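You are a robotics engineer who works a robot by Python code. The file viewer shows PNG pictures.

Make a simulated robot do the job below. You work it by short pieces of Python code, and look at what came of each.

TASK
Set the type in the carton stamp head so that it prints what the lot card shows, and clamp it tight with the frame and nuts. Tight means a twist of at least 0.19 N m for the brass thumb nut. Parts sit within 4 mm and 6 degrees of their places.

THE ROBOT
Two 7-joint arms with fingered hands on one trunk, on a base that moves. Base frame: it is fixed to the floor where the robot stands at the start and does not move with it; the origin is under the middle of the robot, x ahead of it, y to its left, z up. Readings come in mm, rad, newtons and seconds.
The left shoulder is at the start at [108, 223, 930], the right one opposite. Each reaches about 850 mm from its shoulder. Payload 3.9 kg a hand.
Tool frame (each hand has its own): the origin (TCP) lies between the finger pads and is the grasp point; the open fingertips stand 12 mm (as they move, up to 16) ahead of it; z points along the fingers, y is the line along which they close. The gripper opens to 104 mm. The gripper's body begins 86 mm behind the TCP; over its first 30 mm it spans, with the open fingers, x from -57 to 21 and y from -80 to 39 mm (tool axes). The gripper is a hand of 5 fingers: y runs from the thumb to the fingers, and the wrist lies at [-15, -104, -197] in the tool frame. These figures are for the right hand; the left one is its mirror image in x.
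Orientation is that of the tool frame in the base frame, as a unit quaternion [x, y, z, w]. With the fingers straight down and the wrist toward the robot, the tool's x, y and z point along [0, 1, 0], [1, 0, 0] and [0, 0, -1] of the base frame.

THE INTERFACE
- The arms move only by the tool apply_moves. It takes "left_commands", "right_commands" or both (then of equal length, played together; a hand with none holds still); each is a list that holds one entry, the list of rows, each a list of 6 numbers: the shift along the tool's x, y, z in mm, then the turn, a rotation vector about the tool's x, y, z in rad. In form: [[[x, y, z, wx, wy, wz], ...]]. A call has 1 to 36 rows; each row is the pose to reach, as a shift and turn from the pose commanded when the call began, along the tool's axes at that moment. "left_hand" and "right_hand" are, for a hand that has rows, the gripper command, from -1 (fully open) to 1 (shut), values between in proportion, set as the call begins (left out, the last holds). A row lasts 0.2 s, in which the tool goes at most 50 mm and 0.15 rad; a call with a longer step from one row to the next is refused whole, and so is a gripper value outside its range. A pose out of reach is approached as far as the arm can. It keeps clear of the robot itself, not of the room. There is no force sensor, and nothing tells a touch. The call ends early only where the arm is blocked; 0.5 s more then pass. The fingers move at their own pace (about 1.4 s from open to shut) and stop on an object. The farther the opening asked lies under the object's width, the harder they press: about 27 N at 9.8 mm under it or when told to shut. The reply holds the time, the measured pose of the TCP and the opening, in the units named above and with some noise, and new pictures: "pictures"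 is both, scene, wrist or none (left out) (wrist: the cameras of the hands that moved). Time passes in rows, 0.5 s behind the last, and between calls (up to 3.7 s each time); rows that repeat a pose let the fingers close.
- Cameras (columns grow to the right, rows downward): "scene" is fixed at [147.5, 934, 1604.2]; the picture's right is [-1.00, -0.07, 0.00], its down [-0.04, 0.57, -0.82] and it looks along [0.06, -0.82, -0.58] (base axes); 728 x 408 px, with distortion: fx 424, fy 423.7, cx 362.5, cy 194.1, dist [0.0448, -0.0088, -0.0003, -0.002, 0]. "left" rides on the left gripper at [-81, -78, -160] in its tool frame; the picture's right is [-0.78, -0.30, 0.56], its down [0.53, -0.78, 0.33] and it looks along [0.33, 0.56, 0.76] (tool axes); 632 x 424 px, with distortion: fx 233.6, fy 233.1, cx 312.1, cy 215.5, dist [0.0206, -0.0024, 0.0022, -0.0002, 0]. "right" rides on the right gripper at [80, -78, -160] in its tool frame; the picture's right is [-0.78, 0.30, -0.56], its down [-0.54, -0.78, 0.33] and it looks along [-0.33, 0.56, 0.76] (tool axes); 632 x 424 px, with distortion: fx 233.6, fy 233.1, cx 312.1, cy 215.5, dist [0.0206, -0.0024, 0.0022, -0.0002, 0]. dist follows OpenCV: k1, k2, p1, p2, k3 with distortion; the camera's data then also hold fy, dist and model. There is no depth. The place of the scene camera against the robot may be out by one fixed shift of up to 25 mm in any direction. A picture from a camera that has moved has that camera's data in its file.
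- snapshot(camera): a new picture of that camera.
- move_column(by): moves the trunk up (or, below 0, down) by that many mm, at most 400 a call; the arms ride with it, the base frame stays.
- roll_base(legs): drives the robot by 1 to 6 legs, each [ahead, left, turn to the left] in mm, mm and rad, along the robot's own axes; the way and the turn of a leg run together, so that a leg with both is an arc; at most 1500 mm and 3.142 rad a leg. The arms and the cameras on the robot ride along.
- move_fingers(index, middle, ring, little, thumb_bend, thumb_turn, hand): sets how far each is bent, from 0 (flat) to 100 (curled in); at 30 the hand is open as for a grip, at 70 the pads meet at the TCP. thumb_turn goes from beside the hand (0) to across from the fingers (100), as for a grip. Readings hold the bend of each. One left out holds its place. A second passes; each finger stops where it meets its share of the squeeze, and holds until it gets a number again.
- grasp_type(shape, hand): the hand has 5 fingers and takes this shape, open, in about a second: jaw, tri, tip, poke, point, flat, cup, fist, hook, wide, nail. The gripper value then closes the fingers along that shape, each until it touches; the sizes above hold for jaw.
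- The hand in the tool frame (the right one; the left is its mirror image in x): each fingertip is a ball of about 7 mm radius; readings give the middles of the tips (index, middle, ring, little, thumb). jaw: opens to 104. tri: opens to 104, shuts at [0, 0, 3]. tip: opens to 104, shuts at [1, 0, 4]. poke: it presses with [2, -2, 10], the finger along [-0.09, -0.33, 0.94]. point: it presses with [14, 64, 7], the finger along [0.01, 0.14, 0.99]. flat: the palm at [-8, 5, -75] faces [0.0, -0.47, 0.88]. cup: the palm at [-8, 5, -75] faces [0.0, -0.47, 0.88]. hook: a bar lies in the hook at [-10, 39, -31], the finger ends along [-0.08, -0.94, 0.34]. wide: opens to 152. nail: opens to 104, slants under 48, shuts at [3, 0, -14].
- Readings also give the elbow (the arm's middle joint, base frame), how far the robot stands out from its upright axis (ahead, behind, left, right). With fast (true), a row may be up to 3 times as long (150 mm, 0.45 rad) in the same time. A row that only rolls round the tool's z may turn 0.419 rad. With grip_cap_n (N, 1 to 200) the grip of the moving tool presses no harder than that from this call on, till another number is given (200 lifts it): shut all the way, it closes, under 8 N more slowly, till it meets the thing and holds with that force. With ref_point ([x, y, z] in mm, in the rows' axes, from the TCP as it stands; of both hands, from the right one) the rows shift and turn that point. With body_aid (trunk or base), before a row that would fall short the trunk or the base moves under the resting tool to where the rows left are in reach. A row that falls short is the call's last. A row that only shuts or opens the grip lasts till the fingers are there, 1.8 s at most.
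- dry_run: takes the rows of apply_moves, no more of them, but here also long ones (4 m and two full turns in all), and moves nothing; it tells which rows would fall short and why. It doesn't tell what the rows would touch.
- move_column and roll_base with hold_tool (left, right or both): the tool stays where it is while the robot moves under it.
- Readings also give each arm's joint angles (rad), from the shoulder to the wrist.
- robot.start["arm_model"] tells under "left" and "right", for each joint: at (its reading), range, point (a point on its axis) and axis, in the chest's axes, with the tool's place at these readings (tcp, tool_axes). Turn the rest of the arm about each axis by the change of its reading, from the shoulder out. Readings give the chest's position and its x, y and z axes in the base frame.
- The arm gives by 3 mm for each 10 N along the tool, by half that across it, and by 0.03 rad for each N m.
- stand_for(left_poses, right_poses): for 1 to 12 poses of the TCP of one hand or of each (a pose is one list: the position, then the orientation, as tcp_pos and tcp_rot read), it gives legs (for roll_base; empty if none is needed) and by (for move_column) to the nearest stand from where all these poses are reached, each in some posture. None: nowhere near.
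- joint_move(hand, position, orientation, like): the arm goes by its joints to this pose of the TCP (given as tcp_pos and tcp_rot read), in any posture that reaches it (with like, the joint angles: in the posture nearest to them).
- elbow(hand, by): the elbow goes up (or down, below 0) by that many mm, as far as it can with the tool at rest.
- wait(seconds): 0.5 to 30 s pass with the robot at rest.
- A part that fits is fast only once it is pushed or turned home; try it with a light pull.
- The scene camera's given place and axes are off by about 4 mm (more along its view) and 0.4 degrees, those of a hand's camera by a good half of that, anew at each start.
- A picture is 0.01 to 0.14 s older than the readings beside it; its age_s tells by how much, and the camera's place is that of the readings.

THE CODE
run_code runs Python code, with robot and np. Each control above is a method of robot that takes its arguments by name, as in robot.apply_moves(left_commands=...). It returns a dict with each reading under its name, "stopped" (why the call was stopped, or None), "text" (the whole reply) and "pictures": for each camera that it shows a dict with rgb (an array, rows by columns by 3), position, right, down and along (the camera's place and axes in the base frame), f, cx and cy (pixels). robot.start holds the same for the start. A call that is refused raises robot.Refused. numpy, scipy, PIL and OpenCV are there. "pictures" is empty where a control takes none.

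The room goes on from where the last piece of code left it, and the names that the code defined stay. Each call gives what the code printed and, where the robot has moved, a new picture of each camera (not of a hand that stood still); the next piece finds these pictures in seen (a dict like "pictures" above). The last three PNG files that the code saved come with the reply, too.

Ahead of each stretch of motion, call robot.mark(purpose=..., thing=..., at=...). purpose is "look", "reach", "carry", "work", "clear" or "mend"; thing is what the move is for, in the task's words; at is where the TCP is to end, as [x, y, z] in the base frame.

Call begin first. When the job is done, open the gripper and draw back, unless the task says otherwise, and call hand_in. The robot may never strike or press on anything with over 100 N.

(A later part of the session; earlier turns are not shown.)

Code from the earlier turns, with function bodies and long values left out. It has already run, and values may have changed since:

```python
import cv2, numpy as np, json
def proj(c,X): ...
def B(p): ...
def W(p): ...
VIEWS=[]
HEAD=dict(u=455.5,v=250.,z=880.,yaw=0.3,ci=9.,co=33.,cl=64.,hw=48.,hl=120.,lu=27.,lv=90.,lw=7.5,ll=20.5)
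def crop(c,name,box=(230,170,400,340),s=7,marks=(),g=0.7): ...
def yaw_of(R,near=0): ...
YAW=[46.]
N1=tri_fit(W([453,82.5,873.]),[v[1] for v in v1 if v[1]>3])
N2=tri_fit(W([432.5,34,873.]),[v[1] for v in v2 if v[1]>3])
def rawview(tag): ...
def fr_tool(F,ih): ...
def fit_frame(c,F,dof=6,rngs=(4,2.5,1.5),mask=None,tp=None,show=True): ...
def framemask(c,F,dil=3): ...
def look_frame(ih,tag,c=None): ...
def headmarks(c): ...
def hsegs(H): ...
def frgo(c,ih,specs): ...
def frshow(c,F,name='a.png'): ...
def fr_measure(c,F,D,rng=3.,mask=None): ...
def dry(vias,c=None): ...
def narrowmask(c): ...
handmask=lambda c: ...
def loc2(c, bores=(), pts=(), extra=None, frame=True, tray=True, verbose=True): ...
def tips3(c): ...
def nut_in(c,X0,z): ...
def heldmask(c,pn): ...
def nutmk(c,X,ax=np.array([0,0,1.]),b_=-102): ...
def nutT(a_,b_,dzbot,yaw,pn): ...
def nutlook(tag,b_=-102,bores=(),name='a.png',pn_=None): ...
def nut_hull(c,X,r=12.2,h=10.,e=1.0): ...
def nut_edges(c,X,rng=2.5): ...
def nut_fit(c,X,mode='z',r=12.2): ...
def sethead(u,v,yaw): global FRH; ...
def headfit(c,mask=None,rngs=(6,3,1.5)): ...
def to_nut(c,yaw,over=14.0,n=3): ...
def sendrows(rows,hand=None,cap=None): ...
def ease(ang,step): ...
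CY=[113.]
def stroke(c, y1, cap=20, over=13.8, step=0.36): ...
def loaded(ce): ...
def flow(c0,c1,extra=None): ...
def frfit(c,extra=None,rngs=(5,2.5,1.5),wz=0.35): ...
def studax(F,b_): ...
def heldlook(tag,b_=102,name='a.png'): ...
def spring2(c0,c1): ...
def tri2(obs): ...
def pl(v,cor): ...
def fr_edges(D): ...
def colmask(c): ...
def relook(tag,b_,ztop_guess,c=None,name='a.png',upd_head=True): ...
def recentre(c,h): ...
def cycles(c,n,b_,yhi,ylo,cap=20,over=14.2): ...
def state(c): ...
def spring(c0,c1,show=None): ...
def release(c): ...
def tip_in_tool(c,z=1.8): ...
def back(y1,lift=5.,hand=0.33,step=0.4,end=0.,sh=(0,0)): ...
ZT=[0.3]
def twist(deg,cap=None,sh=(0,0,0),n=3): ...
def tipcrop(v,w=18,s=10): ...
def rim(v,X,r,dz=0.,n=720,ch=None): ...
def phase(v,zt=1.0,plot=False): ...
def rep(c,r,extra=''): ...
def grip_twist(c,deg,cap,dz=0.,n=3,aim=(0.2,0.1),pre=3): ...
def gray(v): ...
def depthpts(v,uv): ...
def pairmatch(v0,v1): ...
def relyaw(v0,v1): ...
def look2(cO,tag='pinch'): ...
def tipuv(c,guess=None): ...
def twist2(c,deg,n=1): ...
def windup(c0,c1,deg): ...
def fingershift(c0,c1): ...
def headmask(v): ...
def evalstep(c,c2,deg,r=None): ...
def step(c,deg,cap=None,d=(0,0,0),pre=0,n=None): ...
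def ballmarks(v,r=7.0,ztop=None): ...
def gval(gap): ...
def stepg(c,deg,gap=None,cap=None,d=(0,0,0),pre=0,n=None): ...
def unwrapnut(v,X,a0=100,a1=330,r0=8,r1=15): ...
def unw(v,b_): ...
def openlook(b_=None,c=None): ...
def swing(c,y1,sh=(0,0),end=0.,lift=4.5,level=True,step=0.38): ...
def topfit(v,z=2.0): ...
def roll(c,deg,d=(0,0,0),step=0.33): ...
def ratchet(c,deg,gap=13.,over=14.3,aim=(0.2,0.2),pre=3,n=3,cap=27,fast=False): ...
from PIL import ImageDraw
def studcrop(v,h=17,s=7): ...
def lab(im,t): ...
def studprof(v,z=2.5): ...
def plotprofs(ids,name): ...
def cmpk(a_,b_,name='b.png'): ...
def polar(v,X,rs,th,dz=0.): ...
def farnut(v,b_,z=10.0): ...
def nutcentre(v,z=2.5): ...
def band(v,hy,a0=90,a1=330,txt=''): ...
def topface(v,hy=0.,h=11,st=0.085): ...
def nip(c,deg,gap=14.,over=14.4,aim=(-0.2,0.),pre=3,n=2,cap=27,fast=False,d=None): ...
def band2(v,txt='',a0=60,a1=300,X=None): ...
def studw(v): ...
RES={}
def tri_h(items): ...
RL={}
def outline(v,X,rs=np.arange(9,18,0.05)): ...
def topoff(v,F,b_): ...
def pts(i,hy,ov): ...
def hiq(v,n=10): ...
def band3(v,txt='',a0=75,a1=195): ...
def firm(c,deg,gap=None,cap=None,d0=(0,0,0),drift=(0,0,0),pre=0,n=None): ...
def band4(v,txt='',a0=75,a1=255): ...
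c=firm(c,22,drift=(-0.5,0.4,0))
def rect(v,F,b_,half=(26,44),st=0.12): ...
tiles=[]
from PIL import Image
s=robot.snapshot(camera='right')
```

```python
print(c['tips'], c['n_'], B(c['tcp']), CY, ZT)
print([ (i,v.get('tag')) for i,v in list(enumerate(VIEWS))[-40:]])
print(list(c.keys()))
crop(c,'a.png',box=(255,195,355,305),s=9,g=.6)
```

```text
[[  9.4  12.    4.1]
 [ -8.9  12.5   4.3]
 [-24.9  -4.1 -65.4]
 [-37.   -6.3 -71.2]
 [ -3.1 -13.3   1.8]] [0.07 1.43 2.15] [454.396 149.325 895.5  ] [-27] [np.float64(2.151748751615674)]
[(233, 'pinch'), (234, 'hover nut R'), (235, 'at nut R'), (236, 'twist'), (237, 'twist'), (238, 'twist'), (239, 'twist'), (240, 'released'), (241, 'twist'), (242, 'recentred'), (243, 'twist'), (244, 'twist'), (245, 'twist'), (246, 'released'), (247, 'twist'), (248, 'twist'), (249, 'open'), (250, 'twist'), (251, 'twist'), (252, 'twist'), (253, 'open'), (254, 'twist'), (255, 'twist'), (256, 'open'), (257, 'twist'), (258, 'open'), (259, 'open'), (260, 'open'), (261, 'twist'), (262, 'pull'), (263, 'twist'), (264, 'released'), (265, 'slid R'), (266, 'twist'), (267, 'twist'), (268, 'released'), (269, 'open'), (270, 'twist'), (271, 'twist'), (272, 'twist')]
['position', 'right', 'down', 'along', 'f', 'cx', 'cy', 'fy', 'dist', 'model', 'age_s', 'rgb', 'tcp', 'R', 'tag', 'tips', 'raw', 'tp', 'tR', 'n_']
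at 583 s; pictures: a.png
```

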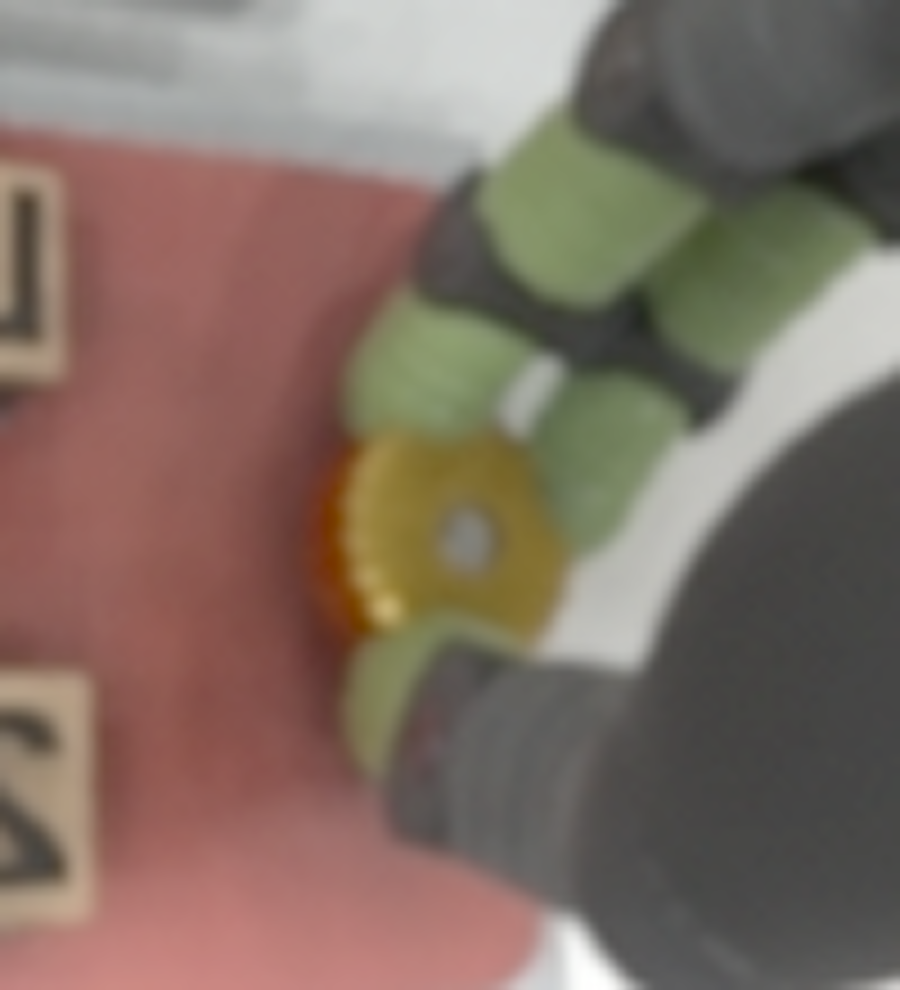

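```python
for i,v in enumerate(VIEWS):
    if i<120: continue
    T=v.get('tips')
    if T is None: print(i,v.get('tag')); continue
    T=T[[0,1,4]]
    print(i,v.get('tag'),B(v['tcp']).round(1),'yaw %.0f'%yaw_of(v['R'],20),T.tolist(),'span %.1f'%((T[0,1]+T[1,1])/2-T[2,1]), ('over %.1f'%v['over']) if 'over' in v else '')
```

```text
-24.2, 2.4]] span 48.7 
199 twist [457.8 350.  895.9] yaw 15 [[8.4, 14.9, 2.6], [-7.8, 13.9, 3.7], [0.0, -16.8, 1.9]] span 31.2 
200 twist [458.4 350.1 895.8] yaw -15 [[7.8, 14.1, 2.7], [-7.8, 13.9, 3.1], [-1.2, -17.1, 1.8]] span 31.1 
201 twist [459.6 350.2 896.6] yaw -45 [[7.8, 14.1, 2.7], [-7.8, 13.9, 3.1], [-1.2, -17.1, 1.8]] span 31.1 
202 twist [459.8 350.3 896.5] yaw -75 [[9.0, 13.6, 3.1], [-10.5, 13.5, 2.6], [0.4, -14.8, 2.2]] span 28.4 
203 released [460.5 351.3 894.8] yaw -75 [[9.1, 23.8, 2.8], [-8.6, 23.5, 4.0], [-0.1, -26.0, 3.0]] span 49.6 
204 at nut L [460.4 350.1 896.3] yaw 125 [[9.1, 23.8, 2.8], [-8.6, 23.5, 4.0], [-0.1, -26.0, 3.0]] span 49.6 
205 twist [460.1 351.2 895.5] yaw 25 [[9.3, 13.9, 4.0], [-9.5, 15.0, 3.1], [-2.6, -16.8, 2.7]] span 31.2 
206 twist [460.4 350.6 894.4] yaw -25 [[9.7, 9.3, 3.1], [-8.7, 13.5, 3.5], [3.6, -11.6, 1.8]] span 23.0 
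207 released [459.8 350.  895. ] yaw -25 [[7.6, 30.6, 4.6], [-8.8, 24.1, 2.9], [-1.2, -30.6, 3.0]] span 58.0 
208 at nut L [460.7 348.3 895.2] yaw 50 [[7.8, 23.8, 4.1], [-9.3, 24.0, 3.8], [-1.6, -24.8, 3.4]] span 48.7 
209 twist [459.  348.9 895.4] yaw 50 [[8.2, 16.3, 4.2], [-7.0, 23.3, 4.7], [-0.1, -19.5, 3.2]] span 39.3 
210 twist [459.4 348.1 894.4] yaw 40 [[9.0, 16.1, 4.2], [-8.9, 17.1, 2.4], [-1.0, -14.8, 2.2]] span 31.4 
211 twist [457.1 348.1 895.3] yaw 33 [[8.6, 14.7, 2.7], [-10.3, 17.9, 0.9], [-3.5, -15.8, 2.2]] span 32.1 
212 twist [456.9 348.2 895.4] yaw 27 [[8.6, 14.7, 2.7], [-10.3, 17.9, 0.9], [-5.1, -13.9, 1.9]] span 30.2 
213 released [459.6 347.8 896. ] yaw 27 [[8.4, 22.5, 2.7], [-9.0, 24.4, 2.5], [2.1, -25.6, 2.7]] span 49.0 
214 twist [461.  351.  894.4] yaw 7 [[8.2, 14.8, 2.5], [-9.3, 17.9, 3.0], [-3.4, -15.1, 2.3]] span 31.5 
215 twist [461.6 349.8 895. ] yaw -1 [[8.2, 14.8, 2.5], [-9.3, 17.9, 3.0], [-1.8, -15.4, 1.1]] span 31.8 
216 twist [461.8 350.2 894.9] yaw -11 [[8.2, 14.8, 2.5], [-9.3, 17.9, 3.0], [-1.5, -15.2, 1.4]] span 31.6 
217 twist [462.1 350.  894.9] yaw -17 [[8.2, 15.8, 3.2], [-9.3, 17.9, 3.0], [-1.5, -15.2, 1.4]] span 32.0 
218 twist [462.5 347.4 895.7] yaw -37 [[6.9, 9.6, 2.4], [-8.2, 9.2, 0.1], [9.5, 2.0, -4.5]] span 7.4 
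219 hover nut L [450.2 348.  909.7] yaw 52 [[8.4, 24.4, 3.5], [-8.9, 25.3, 3.6], [-0.7, -25.6, 3.1]] span 50.5 
220 at nut L [447.6 348.8 895.9] yaw 52 [[8.4, 24.4, 3.5], [-8.9, 25.3, 3.6], [-0.7, -25.6, 3.1]] span 50.5 
221 slid L [456.7 346.9 895.4] yaw 47 [[8.4, 11.5, 3.4], [-8.8, 12.6, 3.9], [1.4, -12.0, 2.2]] span 24.1 
222 released [459.5 347.1 895.2] yaw 47 [[8.8, 24.2, 3.9], [-9.5, 24.0, 4.5], [-0.4, -28.8, 3.4]] span 52.9 
223 twist [460.1 347.4 894.9] yaw 27 [[9.5, 14.2, 4.2], [-10.2, 11.6, 3.5], [-3.3, -12.0, 1.8]] span 24.9 
224 released [460.7 348.3 896. ] yaw 27 [[9.1, 22.9, 4.0], [-8.3, 23.6, 3.4], [-0.2, -25.8, 3.3]] span 49.0 
225 offset open [455.2 357.1 897. ] yaw 27 [[9.1, 22.9, 4.0], [-8.3, 23.6, 3.4], [-1.4, -25.1, 3.3]] span 48.4 
226 pinch [457.3 357.1 897.8] yaw 27 [[9.1, 22.9, 4.0], [-10.5, 15.6, 0.4], [0.9, -18.7, 4.3]] span 38.0 
227 pinch [458.5 357.4 898.2] yaw 15 [[9.1, 22.9, 4.0], [-11.2, 14.3, 0.7], [0.5, -21.3, 5.0]] span 39.9 
228 at nut L [452.4 354.8 897.1] yaw 47 [[9.1, 22.9, 4.0], [-8.8, 24.5, 3.9], [0.1, -24.9, 3.1]] span 48.6 
229 at nut L [455.4 354.7 896.6] yaw 47 [[9.1, 22.9, 4.0], [-8.8, 24.5, 3.9], [0.7, -25.8, 4.3]] span 49.5 
230 twist [456.6 352.6 896.1] yaw 25 [[9.3, 12.2, 3.2], [-9.8, 12.6, 3.0], [-5.5, -8.4, 1.1]] span 20.8 
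231 released [456.  353.1 895.8] yaw 25 [[9.4, 24.9, 4.1], [-7.9, 25.4, 3.9], [0.2, -26.5, 3.4]] span 51.6 
232 offset open [458.5 357.6 898.3] yaw 25 [[9.4, 24.9, 4.1], [-7.9, 25.4, 3.9], [-0.5, -28.5, 3.8]] span 53.6 
233 pinch [457.  361.8 895.6] yaw 25 [[8.7, 10.1, 1.1], [-9.5, 12.4, 1.6], [5.3, -1.8, -2.6]] span 13.1 
234 hover nut R [441.6 140.9 909.9] yaw 110 [[8.3, 24.8, 3.5], [-9.2, 24.9, 4.3], [0.5, -25.9, 3.3]] span 50.8 
235 at nut R [440.2 141.7 898.4] yaw 110 [[8.3, 24.8, 3.5], [-9.2, 24.9, 4.3], [0.5, -25.9, 3.3]] span 50.8 
236 twist [441.4 142.7 897.5] yaw 110 [[9.0, 14.2, 4.3], [-8.9, 14.3, 4.9], [-0.3, -21.9, 2.3]] span 36.1 
237 twist [441.5 141.5 898.3] yaw 90 [[8.9, 12.4, 2.7], [-9.2, 11.6, 2.8], [-0.7, -15.8, 2.2]] span 27.8 
238 twist [441.5 141.5 898.3] yaw 70 [[8.9, 12.4, 2.7], [-9.0, 12.2, 3.8], [-0.7, -15.8, 2.2]] span 28.1 
239 twist [441.4 140.6 895.7] yaw 50 [[8.3, 9.9, 2.8], [-8.6, 10.7, 3.2], [-1.4, -13.8, 2.2]] span 24.1 
240 released [441.2 142.7 896. ] yaw 50 [[8.5, 24.5, 4.4], [-8.4, 23.8, 3.8], [-0.3, -26.6, 3.4]] span 50.8 
241 twist [439.7 143.6 897. ] yaw 40 [[6.9, 3.1, 1.8], [-7.5, 11.2, 5.2], [7.2, -2.9, -0.8]] span 10.0 
242 recentred [444.  135.8 896.1] yaw 80 [[8.9, 25.6, 4.3], [-9.4, 23.5, 3.0], [0.6, -26.5, 3.6]] span 51.0 
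243 twist [444.3 137.1 894.8] yaw 60 [[9.0, 11.1, 3.5], [-9.5, 9.5, 2.7], [-0.7, -13.9, 1.9]] span 24.2 
244 twist [443.7 137.8 895.2] yaw 52 [[9.5, 11.2, 4.3], [-9.3, 9.8, 4.1], [-1.6, -16.0, 3.0]] span 26.5 
245 twist [444.1 137.8 895.6] yaw 44 [[8.3, 11.8, 4.0], [-9.3, 9.8, 4.1], [-2.6, -16.5, 2.6]] span 27.3 
246 released [444.3 137.3 895.1] yaw 44 [[8.6, 25.6, 3.3], [-7.4, 25.3, 3.2], [-0.4, -25.8, 3.7]] span 51.2 
247 twist [442.  135.3 896.1] yaw -22 [[8.7, 11.5, 2.8], [-9.3, 11.1, 3.0], [-4.3, -13.7, 1.0]] span 25.0 
248 twist [441.7 135.5 896. ] yaw -29 [[8.7, 11.5, 2.8], [-8.9, 9.5, 2.7], [-4.9, -12.1, 0.4]] span 22.6 
249 open [443.1 138.  897. ] yaw 100 [[9.2, 24.3, 3.6], [-9.5, 24.7, 3.8], [0.2, -25.1, 2.6]] span 49.6 over 15.2
250 twist [443.3 139.  897.1] yaw 50 [[8.3, 14.4, 3.9], [-8.5, 15.5, 3.9], [-1.0, -18.6, 3.9]] span 33.5 
251 twist [443.9 137.6 896.5] yaw 13 [[8.3, 14.4, 3.9], [-8.6, 13.9, 2.2], [-6.3, -19.2, 2.5]] span 33.4 
252 twist [444.6 141.4 896. ] yaw -24 [[8.6, 10.8, 3.8], [-9.2, 14.2, 3.3], [2.3, -14.6, 3.1]] span 27.1 
253 open [444.1 139.7 896.5] yaw 70 [[8.9, 23.9, 4.2], [-9.6, 25.4, 4.2], [-0.3, -26.3, 2.8]] span 51.0 over 14.3
254 twist [441.2 138.6 897.2] yaw 18 [[9.2, 13.3, 3.6], [-9.0, 12.0, 3.5], [-2.2, -15.7, 3.1]] span 28.4 
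255 twist [440.9 139.9 898. ] yaw -65 [[9.4, 12.8, 3.7], [-8.6, 12.1, 4.1], [-0.4, -16.1, 2.5]] span 28.6 
256 open [440.9 139.9 897.9] yaw 105 [[8.1, 24.8, 4.1], [-8.7, 24.0, 4.1], [-0.3, -25.2, 3.2]] span 49.6 over 15.5
257 twist [444.  140.  896.3] yaw 38 [[9.0, 11.5, 4.1], [-9.2, 6.6, 1.8], [-7.3, -8.1, -0.4]] span 17.1 
258 open [439.2 146.2 896.7] yaw 105 [[9.1, 25.1, 4.5], [-8.1, 24.0, 4.4], [-0.4, -24.7, 3.1]] span 49.2 over 15.1
259 open [435.3 145.9 895.7] yaw 83 [[7.1, 26.5, 3.9], [-9.2, 21.9, 3.2], [-0.9, -25.7, 3.8]] span 49.9 over 15.0
260 open [435.3 145.9 895.7] yaw 83 [[7.1, 26.5, 3.9], [-9.2, 21.9, 3.2], [-0.9, -25.7, 3.8]] span 49.9 over 15.0
261 twist [435.2 148.  896. ] yaw 8 [[8.6, 13.0, 5.0], [-8.9, 13.1, 4.0], [-2.7, -17.5, 3.4]] span 30.6 
262 pull [434.9 147.2 896.3] yaw 8 [[8.6, 16.3, 4.0], [-9.0, 14.2, 4.6], [-3.4, -19.1, 2.7]] span 34.4 
263 twist [434.8 147.6 896.5] yaw 0 [[9.3, 14.3, 3.9], [-8.8, 15.4, 4.3], [-3.5, -19.3, 2.9]] span 34.2 
264 released [434.3 148.3 899.1] yaw 0 [[9.7, 25.3, 3.7], [-8.4, 24.2, 4.1], [0.5, -26.1, 3.4]] span 50.9 over 15.8
265 slid R [453.3 146.5 896.7] yaw 0 [[8.7, 11.8, 2.6], [-8.1, 12.1, 2.8], [-3.7, -14.4, 2.1]] span 26.4 
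266 twist [453.1 146.2 897. ] yaw -22 [[9.4, 13.0, 3.8], [-9.6, 13.7, 4.5], [-3.9, -15.6, 2.3]] span 28.9 
267 twist [452.9 146.5 896.9] yaw -26 [[8.2, 13.1, 3.7], [-9.6, 13.7, 4.5], [-3.6, -15.7, 2.5]] span 29.1 
268 released [451.7 148.8 895.6] yaw -26 [[9.1, 26.1, 3.9], [-8.8, 26.2, 4.0], [1.1, -24.2, 3.4]] span 50.3 
269 open [452.9 149.1 898.2] yaw 30 [[9.1, 23.7, 3.6], [-9.2, 25.7, 3.8], [0.7, -26.5, 2.9]] span 51.2 over 14.9
270 twist [454.3 148.9 896.3] yaw 0 [[9.6, 12.5, 3.8], [-8.2, 15.5, 3.9], [-2.2, -16.5, 1.7]] span 30.5 
271 twist [454.1 148.7 896.6] yaw -5 [[9.4, 12.0, 4.1], [-9.0, 14.8, 4.4], [-0.7, -14.4, 3.1]] span 27.8 
272 twist [454.4 149.3 895.5] yaw -27 [[9.4, 12.0, 4.1], [-8.9, 12.5, 4.3], [-3.1, -13.3, 1.8]] span 25.6
at 583 s; pictures: none, as the robot has not moved
```

```python
for i,v in enumerate(VIEWS):
    if i<135 or i>198: continue
    T=v.get('tips')
    if T is None: print(i,v.get('tag')); continue
    T=T[[0,1,4]]
    print(i,v.get('tag'),B(v['tcp']).round(1),'y%.0f'%yaw_of(v['R'],20),T[:,1].tolist(),T[:,2].tolist(),'sp %.1f'%((T[0,1]+T[1,1])/2-T[2,1]), ('over %.1f'%v['over']) if 'over' in v else '')
```

```text
135 frame low [461.7 248.2 902. ] y1 [41.7, 43.0, -46.0] [3.7, 3.8, 2.9] sp 88.3 
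136 frame in [461.6 246.9 897.4] y1 [41.7, 43.2, -46.0] [3.7, 2.5, 2.9] sp 88.5 
137 frame in [461.1 246.5 895.8] y1 [41.7, 43.2, -46.0] [3.7, 2.5, 2.9] sp 88.5 
138 frame in [462.5 246.3 892.6] y1 [41.7, 43.2, -46.0] [3.7, 2.5, 2.9] sp 88.5 
139 frame rel [462.1 247.1 890.2] y0 [52.5, 53.7, -54.8] [3.6, 4.2, 3.2] sp 107.9 
140 hover N1 [453.   79.6 897.7] y110 [52.5, 53.7, -54.8] [3.6, 4.2, 3.2] sp 107.9 
141 at N1 [453.4  80.  872.4] y110 [25.0, 23.4, -25.9] [3.8, 3.2, 3.1] sp 50.1 
142 grip N1 [453.2  80.5 871.9] y110 [13.9, 13.1, -18.2] [3.1, 3.2, 1.4] sp 31.7 
143 over stud R [461.2 145.9 910. ] y110 [14.4, 13.1, -17.5] [3.2, 3.2, 2.5] sp 31.2 
144 on stud R [462.  146.  904.4] y110 [14.4, 13.1, -17.5] [3.2, 3.2, 2.5] sp 31.2 
145 on stud R [458.9 145.5 900.6] y110 [14.4, 13.1, -17.5] [3.2, 3.2, 2.5] sp 31.2 
146 on stud R [458.8 145.4 900.1] y110 [14.4, 13.1, -17.5] [3.2, 3.2, 2.5] sp 31.2 
147 turn R [462.  145.3 897.2] y10 [13.6, 13.1, -17.3] [4.6, 3.2, 3.3] sp 30.6 
148 turn R [461.8 144.8 896.8] y-85 [13.8, 13.1, -17.3] [3.7, 3.2, 3.3] sp 30.8 
149 back R [459.1 145.7 898.6] y113 [23.8, 23.7, -26.2] [4.3, 3.6, 3.4] sp 50.0 
150 turn R [460.2 145.  896.1] y-85 [12.7, 15.1, -17.0] [3.6, 3.1, 3.1] sp 30.9 
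151 back R [461.9 145.7 895.5] y113 [24.9, 24.2, -25.8] [3.7, 4.2, 3.3] sp 50.3 
152 moved [461.9 145.7 895.5] y113 [24.9, 24.2, -25.8] [3.7, 4.2, 3.3] sp 50.3 
153 lifted [461.8 145.2 921.5] y113 [23.6, 24.1, -25.8] [3.6, 4.6, 3.3] sp 49.7 
154 hover head [434.5 276.5 899.7] y-5 [59.4, 58.9, -60.0] [3.3, 4.6, 0.7] sp 119.2 
155 at head [434.4 280.1 873.8] y-5 [59.4, 58.9, -60.0] [3.3, 4.6, 0.7] sp 119.2 
156 grip head [433.9 280.  873.6] y-5 [52.9, 53.3, -53.4] [2.5, 3.9, 2.0] sp 106.5 
157 head back [452.5 248.4 873.7] y0 [52.9, 53.3, -53.3] [2.5, 3.9, 3.6] sp 106.4 
158 head rel [454.1 246.8 874.2] y0 [57.8, 58.8, -58.6] [2.6, 4.2, 2.8] sp 116.9 
159 lifted [454.4 244.4 917.1] y0 [57.8, 58.8, -58.6] [2.6, 4.2, 2.8] sp 116.9 
160 hover nut R [451.5 146.  911.7] y113 [24.0, 23.8, -24.3] [3.7, 4.6, 3.0] sp 48.2 
161 at nut R [452.4 147.3 895.6] y113 [24.0, 23.8, -24.3] [3.7, 4.6, 3.0] sp 48.2 
162 end R [452.1 148.  895.9] y-85 [13.9, 12.6, -16.3] [3.5, 4.2, 1.6] sp 29.6 
163 at nut R [451.3 148.6 897.3] y113 [24.8, 24.5, -25.0] [4.2, 4.3, 2.6] sp 49.6 
164 end [452.4 146.7 895.2] y-98 [11.2, 15.1, -16.8] [4.2, 3.4, 1.9] sp 29.9 
165 at nut [453.4 148.4 897.2] y120 [25.1, 23.4, -26.3] [4.2, 3.9, 3.0] sp 50.5 
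166 end [451.1 147.1 895.6] y-98 [12.4, 16.3, -16.5] [3.4, 4.9, 2.9] sp 30.9 
167 now [451.1 147.1 895.6] y-98 [12.4, 16.3, -16.5] [3.4, 4.9, 2.9] sp 30.9 
168 at nut [447.9 147.6 895.3] y113 [23.9, 23.2, -24.7] [4.0, 3.7, 2.7] sp 48.2 
169 end [445.9 145.8 895.8] y-85 [10.8, 14.7, -17.5] [4.3, 4.1, 1.9] sp 30.2 
170 released [446.3 147.2 896. ] y-85 [24.5, 25.1, -29.1] [3.7, 4.8, 3.4] sp 53.9 
171 hover N2 [432.1  30.8 890. ] y110 [24.5, 25.1, -25.9] [3.7, 4.8, 2.6] sp 50.7 
172 at N2 [432.8  30.8 873.3] y76 [24.5, 25.1, -25.9] [3.7, 4.8, 2.6] sp 50.7 
173 grip N2 [433.5  31.3 872.2] y76 [15.9, 15.7, -18.6] [3.6, 3.5, 3.5] sp 34.4 
174 hover stud L [459.3 350.2 910. ] y116 [15.0, 14.8, -16.9] [4.4, 3.6, 2.3] sp 31.8 
175 on stud L [458.3 347.2 905.9] y116 [13.8, 12.7, -16.9] [3.9, 2.7, 2.3] sp 30.1 
176 above stud L [456.9 349.3 908.9] y116 [13.8, 12.7, -16.9] [3.9, 2.7, 2.3] sp 30.1 
177 on stud L [457.6 350.2 904.4] y116 [13.8, 12.7, -17.5] [3.9, 2.7, 1.9] sp 30.8 
178 end L1 [457.  349.2 897.7] y-75 [12.1, 13.0, -18.3] [4.1, 2.3, 3.7] sp 30.9 
179 at nut L [457.2 349.5 896.2] y125 [23.8, 24.5, -25.5] [4.2, 3.7, 3.3] sp 49.6 
180 end [456.3 350.6 897.6] y-75 [16.3, 12.7, -16.5] [4.2, 3.3, 1.8] sp 31.0 
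181 at nut [455.5 349.5 895.9] y125 [24.2, 24.4, -25.4] [4.3, 3.1, 3.0] sp 49.7 
182 end [459.1 349.9 895.5] y-75 [12.8, 12.8, -18.0] [4.0, 3.0, 2.0] sp 30.8 
183 at nut [459.3 348.5 896.8] y125 [23.2, 23.2, -25.6] [3.9, 4.5, 3.2] sp 48.8 
184 end [459.8 350.8 896.9] y-75 [12.4, 14.3, -18.1] [4.2, 3.1, 2.1] sp 31.5 
185 at nut [459.2 350.9 897.5] y125 [25.2, 25.6, -25.3] [4.6, 3.4, 3.1] sp 50.7 
186 end [461.7 351.6 897.5] y-75 [13.2, 13.7, -16.9] [4.6, 3.8, 1.4] sp 30.3 
187 at nut [460.7 351.5 896.9] y125 [24.6, 24.1, -24.7] [3.4, 3.5, 3.1] sp 49.0 
188 end [460.1 351.3 897.2] y-75 [15.3, 14.0, -16.4] [3.5, 4.1, 2.6] sp 31.0 
189 at nut [460.4 349.9 897.3] y125 [24.0, 25.3, -25.4] [3.2, 4.5, 3.2] sp 50.0 
190 end [461.6 350.7 895.7] y-75 [-2.0, 2.2, 0.8] [1.8, 1.0, -1.7] sp -0.7 
191 hover nut L [438.4 355.6 911.5] y20 [24.9, 24.5, -26.1] [3.6, 3.5, 2.6] sp 50.8 
192 at nut L [437.6 354.6 897.7] y20 [24.9, 24.5, -26.1] [3.6, 3.5, 2.6] sp 50.8 
193 slid L [459.9 350.7 895.7] y15 [13.6, 12.2, -17.8] [4.9, 3.2, 3.2] sp 30.7 
194 twist [460.  350.6 895.3] y-3 [13.0, 12.5, -17.8] [4.0, 3.2, 3.0] sp 30.6 
195 twist [459.3 350.9 896.5] y-39 [12.3, 12.9, -18.8] [4.1, 3.3, 2.8] sp 31.4 
196 twist [459.4 351.  896.4] y-75 [12.3, 12.9, -17.6] [4.1, 3.3, 3.0] sp 30.2 
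197 released [459.7 350.8 896.4] y-75 [25.5, 24.3, -25.8] [3.5, 3.8, 3.5] sp 50.7 
198 at nut L [459.3 351.  896.2] y45 [24.7, 24.3, -24.2] [4.4, 3.8, 2.4] sp 48.7
at 583 s; pictures: none, as the robot has not moved
```

```python
robot.mark(purpose='work',thing='brass thumb nut',at=[float(x) for x in c['tcp']])
c0=hiq(c,8)
r=sendrows([np.r_[0,0,-1.5,0,0,0],np.r_[0,0,-3.,0,0,0]])
c1=rawview('pull'); c1=hiq(c1,8)
print(r['time_s'],B(c1['tcp']).round(1),c1['tips'][[0,1,4]].tolist(),r['stopped'])
print(tip_in_tool(c0,ZT[0]),tip_in_tool(c1,ZT[0]),studw(c0),studw(c1))
spring(c0,c1)
Image.fromarray(np.hstack([crop(v,None,box=(265,205,345,305),s=8,g=.6) for v in (c0,c1)])).save('a.png')
```

```text
584.2 [454.8 149.4 896.5] [[9.4, 12.0, 4.1], [-8.8, 12.3, 4.3], [-0.3, -15.7, 2.7]] None
(array([306.54, 254.57]), array([0.06, 1.44, 2.15])) (array([305.58, 255.33]), array([0.65, 0.39, 2.15])) (np.float64(4.22), 30) (np.float64(4.25), 64)
n 180 near 59 turn deg (u,v,z) [0.009 0.042 0.144] TCP shift [0.45 0.6  1.27] sd [0.01 0.01 0.01 0.03 0.04 0.06] mad 0.13 -> twist -0.08 N m
at 584 s; pictures: scene, a.png
```

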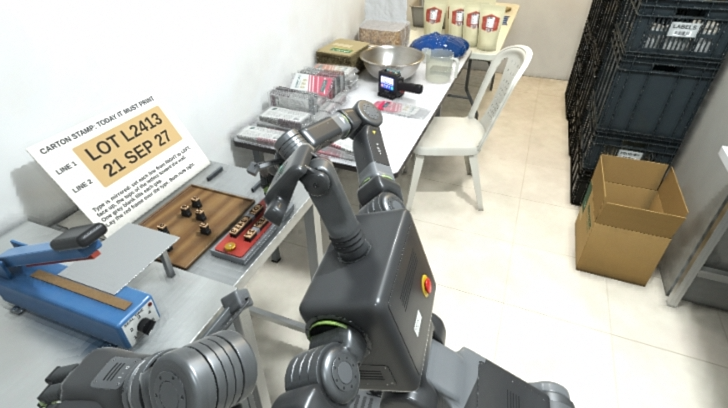

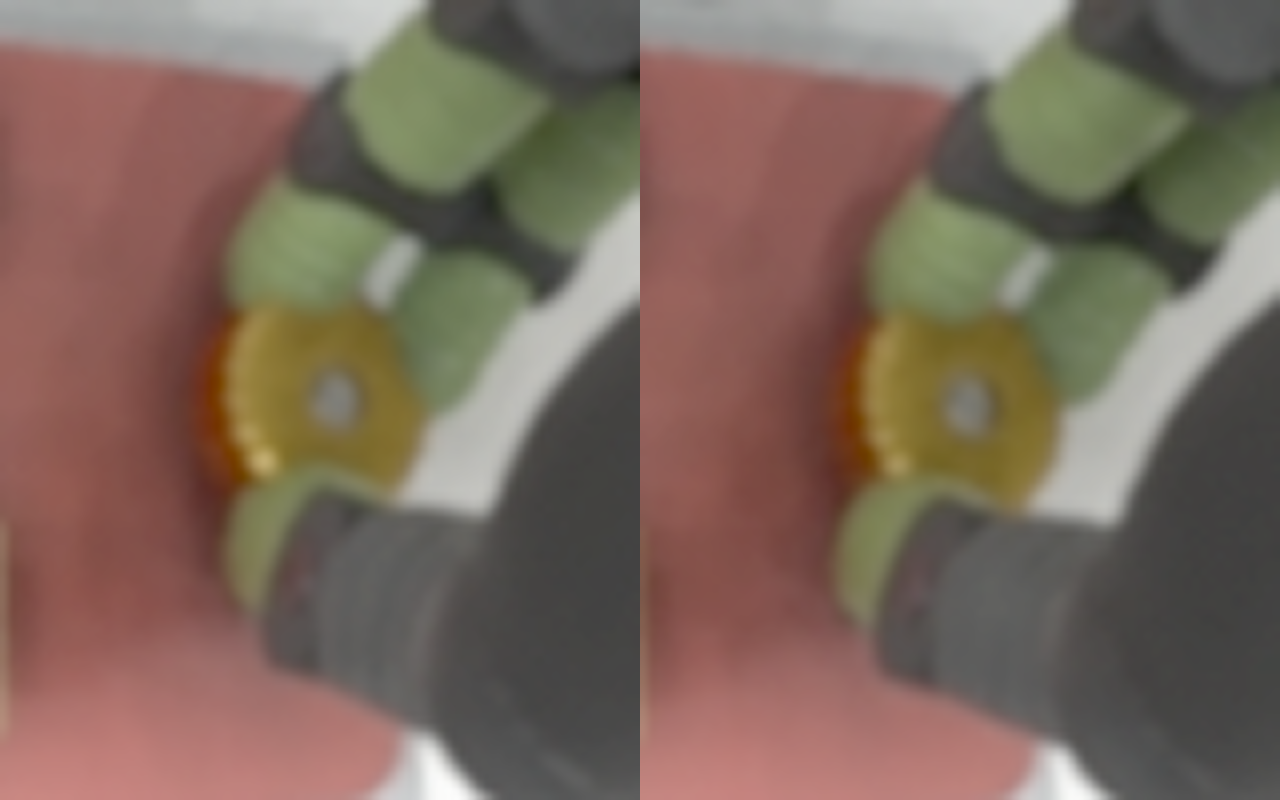

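```python
angs=np.radians([5,13,21,29,37,45,53]); zs=[2,3.2,3.4,3.5,3.5,3.5,3.5]
rows=[np.r_[0,0,z,0,0,a] for z,a in zip(zs,angs)]
r=sendrows(rows); CY[0]-=53; YAW[0]=CY[0]; ZT[0]-=0.5
c=rawview('twist'); c['n_']=tip_in_tool(c,ZT[0])[1]
print(r['time_s'],CY,B(c['tcp']).round(1),c['tips'][[0,1,4]].tolist(),c['n_'],studw(c),r['stopped'],'lag',yaw_of(c['R'],CY[0])-CY[0])
crop(c,'a.png',box=(255,195,355,305),s=8,g=.6)
Image.fromarray(c['rgb'].astype(np.uint8)).resize((1264,848),Image.LANCZOS).save('b.png')
```

```text
586.1 [-80] [453.9 149.4 897.6] [[9.0, 12.5, 3.7], [-8.8, 12.3, 4.3], [-4.2, -15.9, 3.1]] [2.46 0.37 1.65] (np.float64(1.78), 141) None lag -0.02435030085564449
at 586 s; pictures: scene, right, a.png, b.png
```

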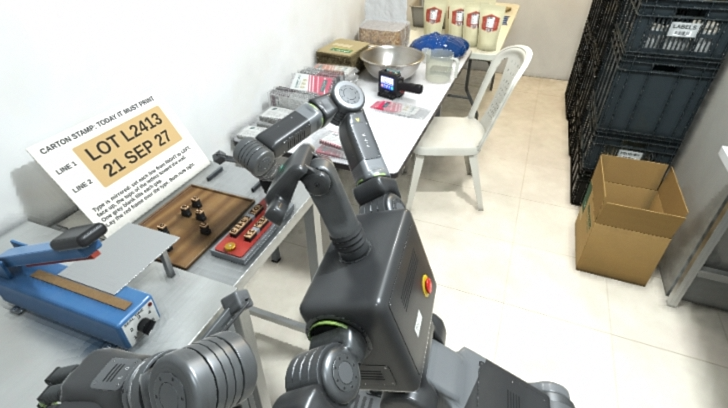

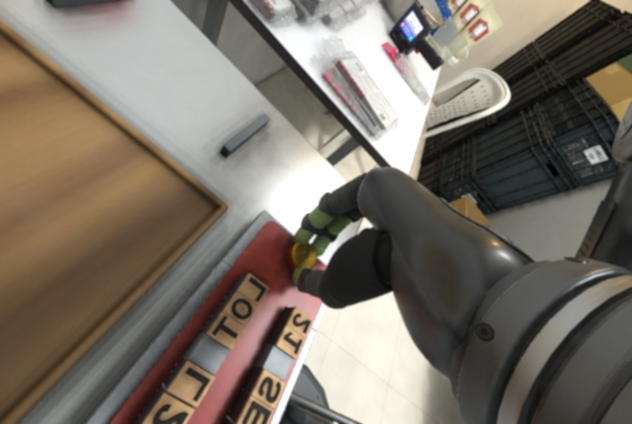

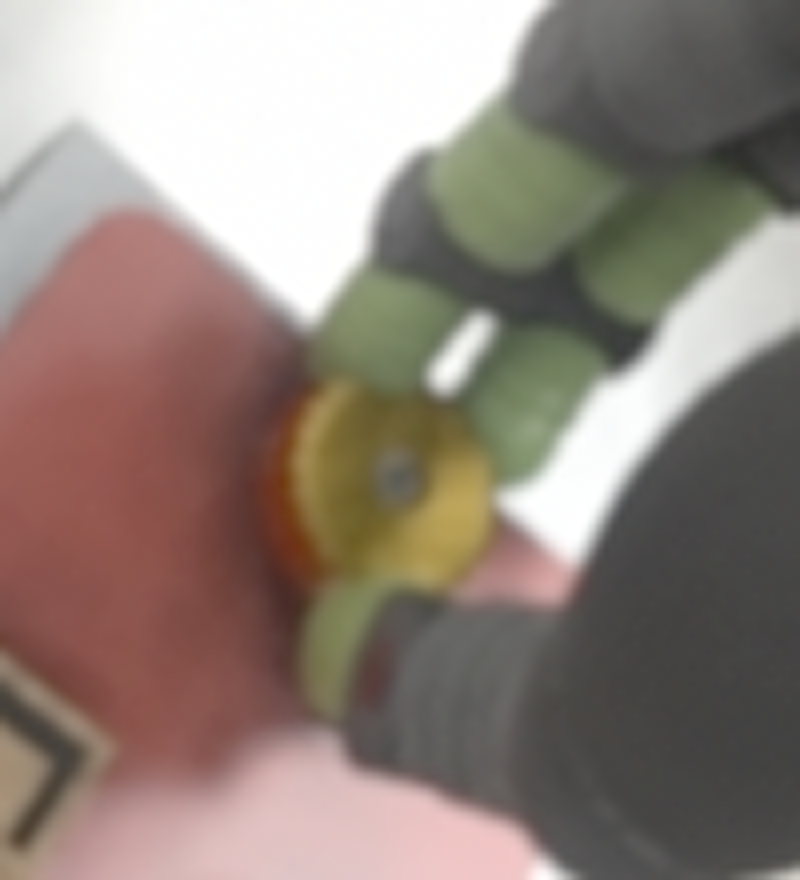

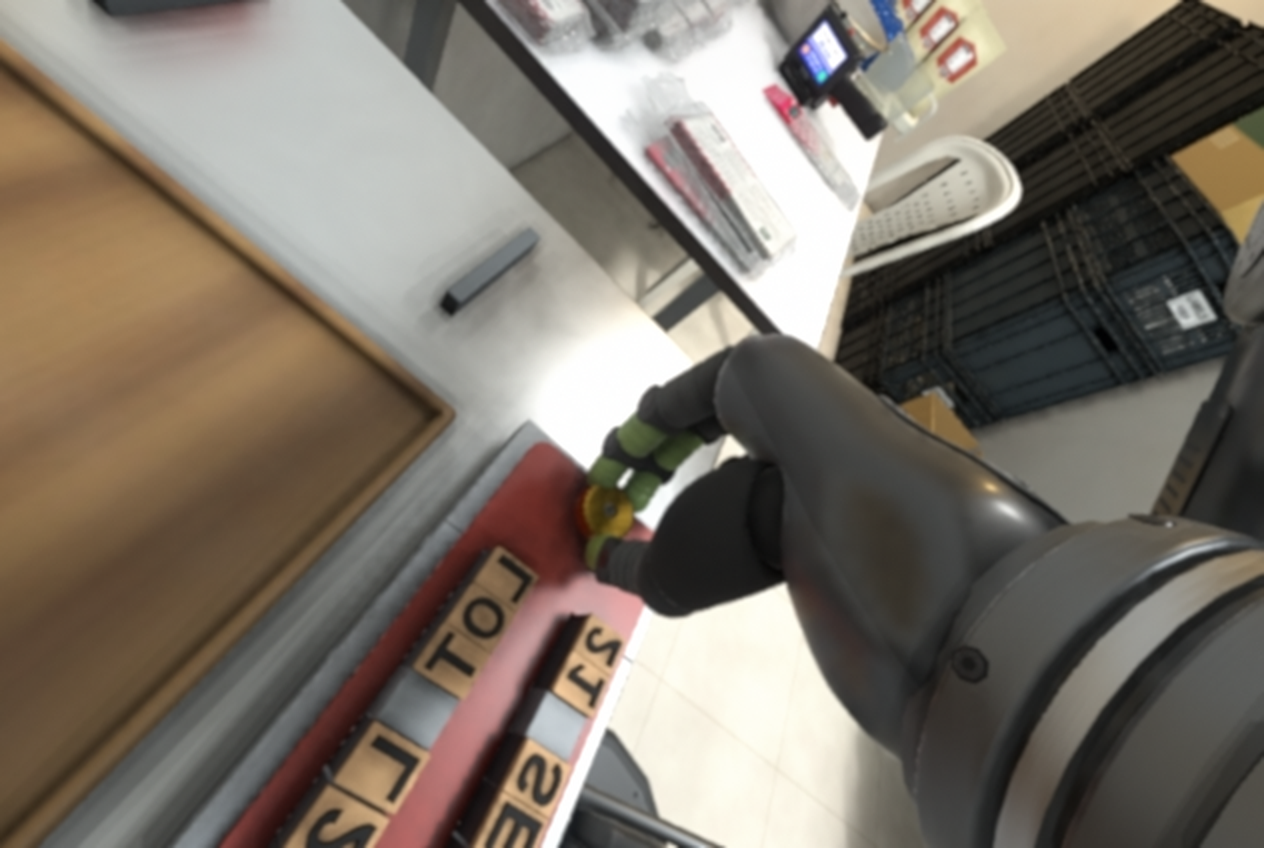

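```python
c0=hiq(c,8)
r=sendrows([np.zeros(6)],0.33); cU=hiq(rawview('released'),8); print('t',r['time_s'],B(cU['tcp']).round(1),'lag',round(yaw_of(cU['R'],CY[0])-CY[0],2),cU['tips'][[0,1,4]].tolist())
x=spring(c0,cU)
print(tip_in_tool(c0,ZT[0]),tip_in_tool(cU,ZT[0]),studw(c0),studw(cU))
Image.fromarray(np.hstack([crop(v,None,box=(265,205,345,305),s=8,g=.6) for v in (c0,cU)])).save('a.png')
c=cU
```

```text
t 587.9 [453.6 150.8 897.6] lag -0.02 [[9.0, 25.0, 3.4], [-9.4, 25.3, 3.4], [1.1, -29.0, 3.6]]
n 233 near 16 turn deg (u,v,z) [ 0.135 -0.035  0.05 ] TCP shift [ 0.    0.93 -0.43] sd [0.01 0.01 0.01 0.05 0.1  0.09] mad 0.07 -> twist -0.03 N m
(array([304.16, 254.18]), array([2.47, 0.37, 1.64])) (array([305.26, 253.77]), array([1.65, 1.2 , 1.65])) (np.float64(1.73), 139) (np.float64(2.25), 186)
at 588 s; pictures: scene, right, a.png
```

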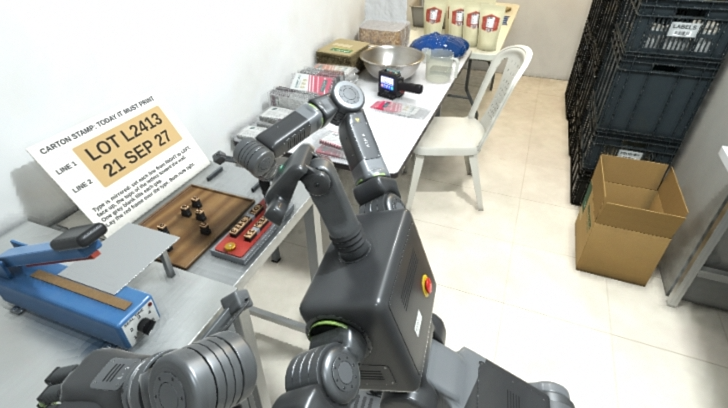

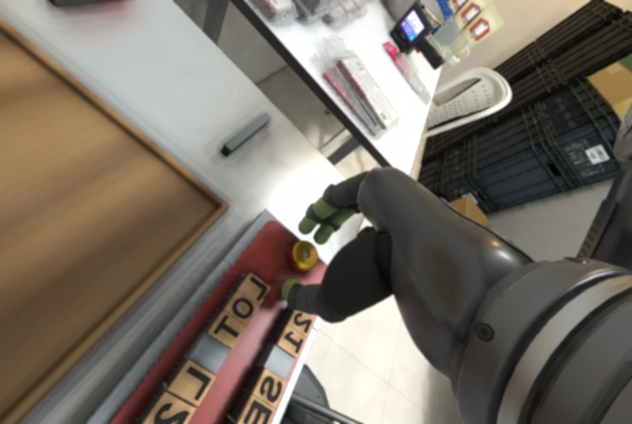

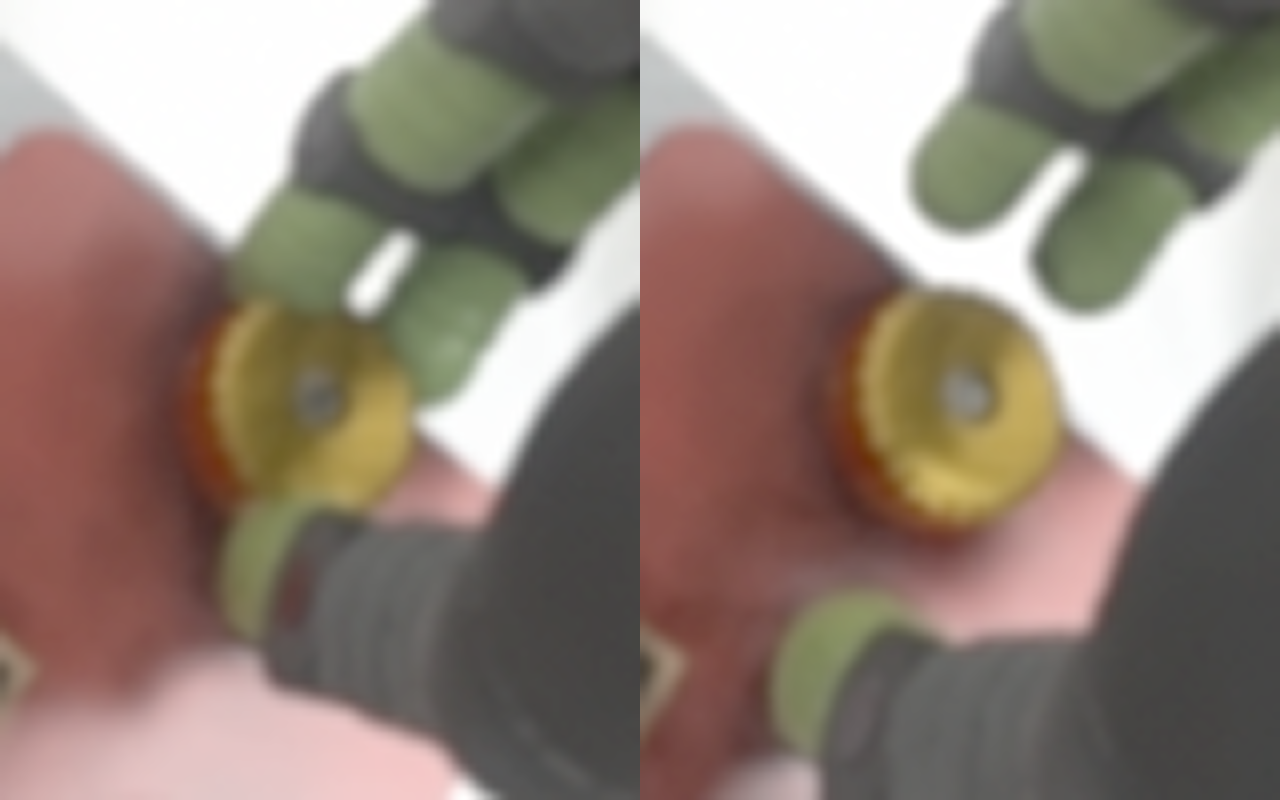

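```python
c=swing(c,30,sh=(0.5,0.8),end=0.)
c=hiq(c,10)
v0=VIEWS[269]
print(studw(v0),studw(c),v0['over'],c['over'],v0['n_'],c['n_'])
Image.fromarray(np.hstack([studcrop(v,h=20,s=14) for v in (v0,c)])).save('a.png')
Image.fromarray(np.vstack([band4(v,'y%.0f'%yaw_of(v['R'],20)) for v in (v0,c)])).save('b.png')
```

```text
swing t 590.2 9 rows None lev [-0.001 -0.     0.   ]
frame [454.83 251.72 882.21 -89.57] 37 sd [0.1  0.18 0.17 0.04] rms 0.05
over frame 14.19 stud axis in tool [1.2  2.15] stud tip [0.52 0.92] knurl 0.8 0.4 4.1 tool z [ 0.002  0.004 -1.   ] [[9.0, 25.0, 3.4], [-9.4, 25.3, 3.4], [0.5, -25.3, 2.4]]
(np.float64(4.03), 80) (np.float64(4.7), 71) 14.851748751615673 14.190893601926518 [-1.75  2.32  2.65] [0.52 0.92 2.  ]
at 590 s; pictures: scene, right, a.png, b.png
```

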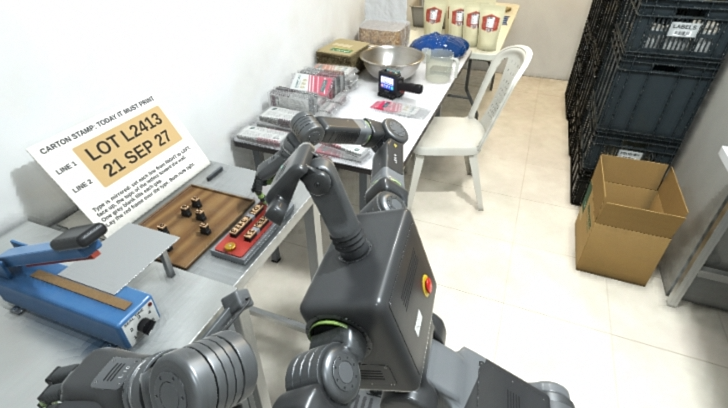

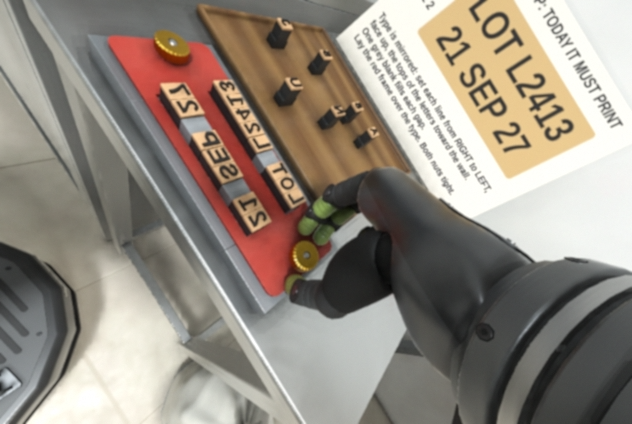

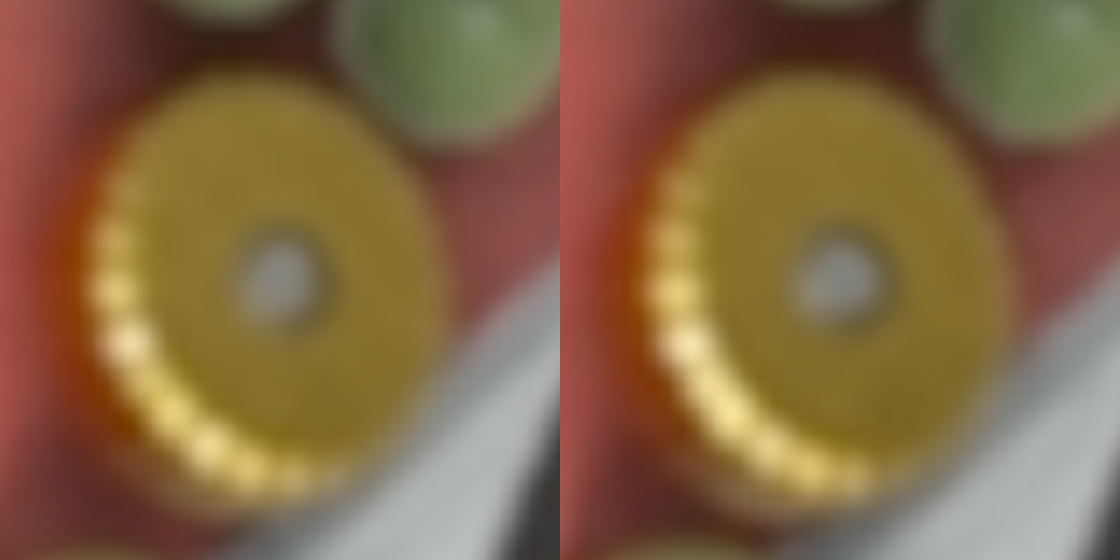

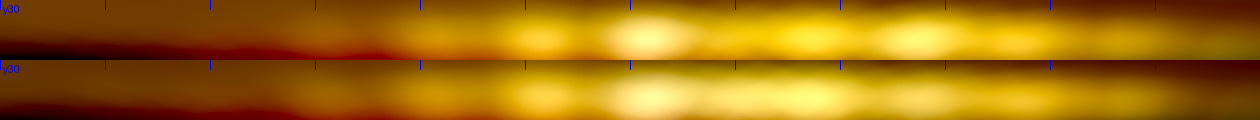

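```python
print(len(VIEWS))
idx=[235,240,242,246,249,253,256,258,259,264,268,269,len(VIEWS)-1]
ims=[]
for i in idx:
    v=VIEWS[i]
    ims.append(band4(v,'%d y%.0f %s'%(i,yaw_of(v['R'],20),('hd%.1f'%(v['F'][3]+90)) if 'F' in v else ''),a0=90,a1=285))
Image.fromarray(np.vstack(ims)).save('b.png')
cr=[lab(studcrop(VIEWS[i],h=19,s=7),'%d y%.0f'%(i,yaw_of(VIEWS[i]['R'],20))) for i in idx]
cr+= [np.zeros_like(cr[0])]*2
Image.fromarray(np.vstack([np.hstack(cr[k:k+5]) for k in (0,5,10)])).save('a.png')
```

```text
277
at 590 s; pictures: b.png, a.png
```

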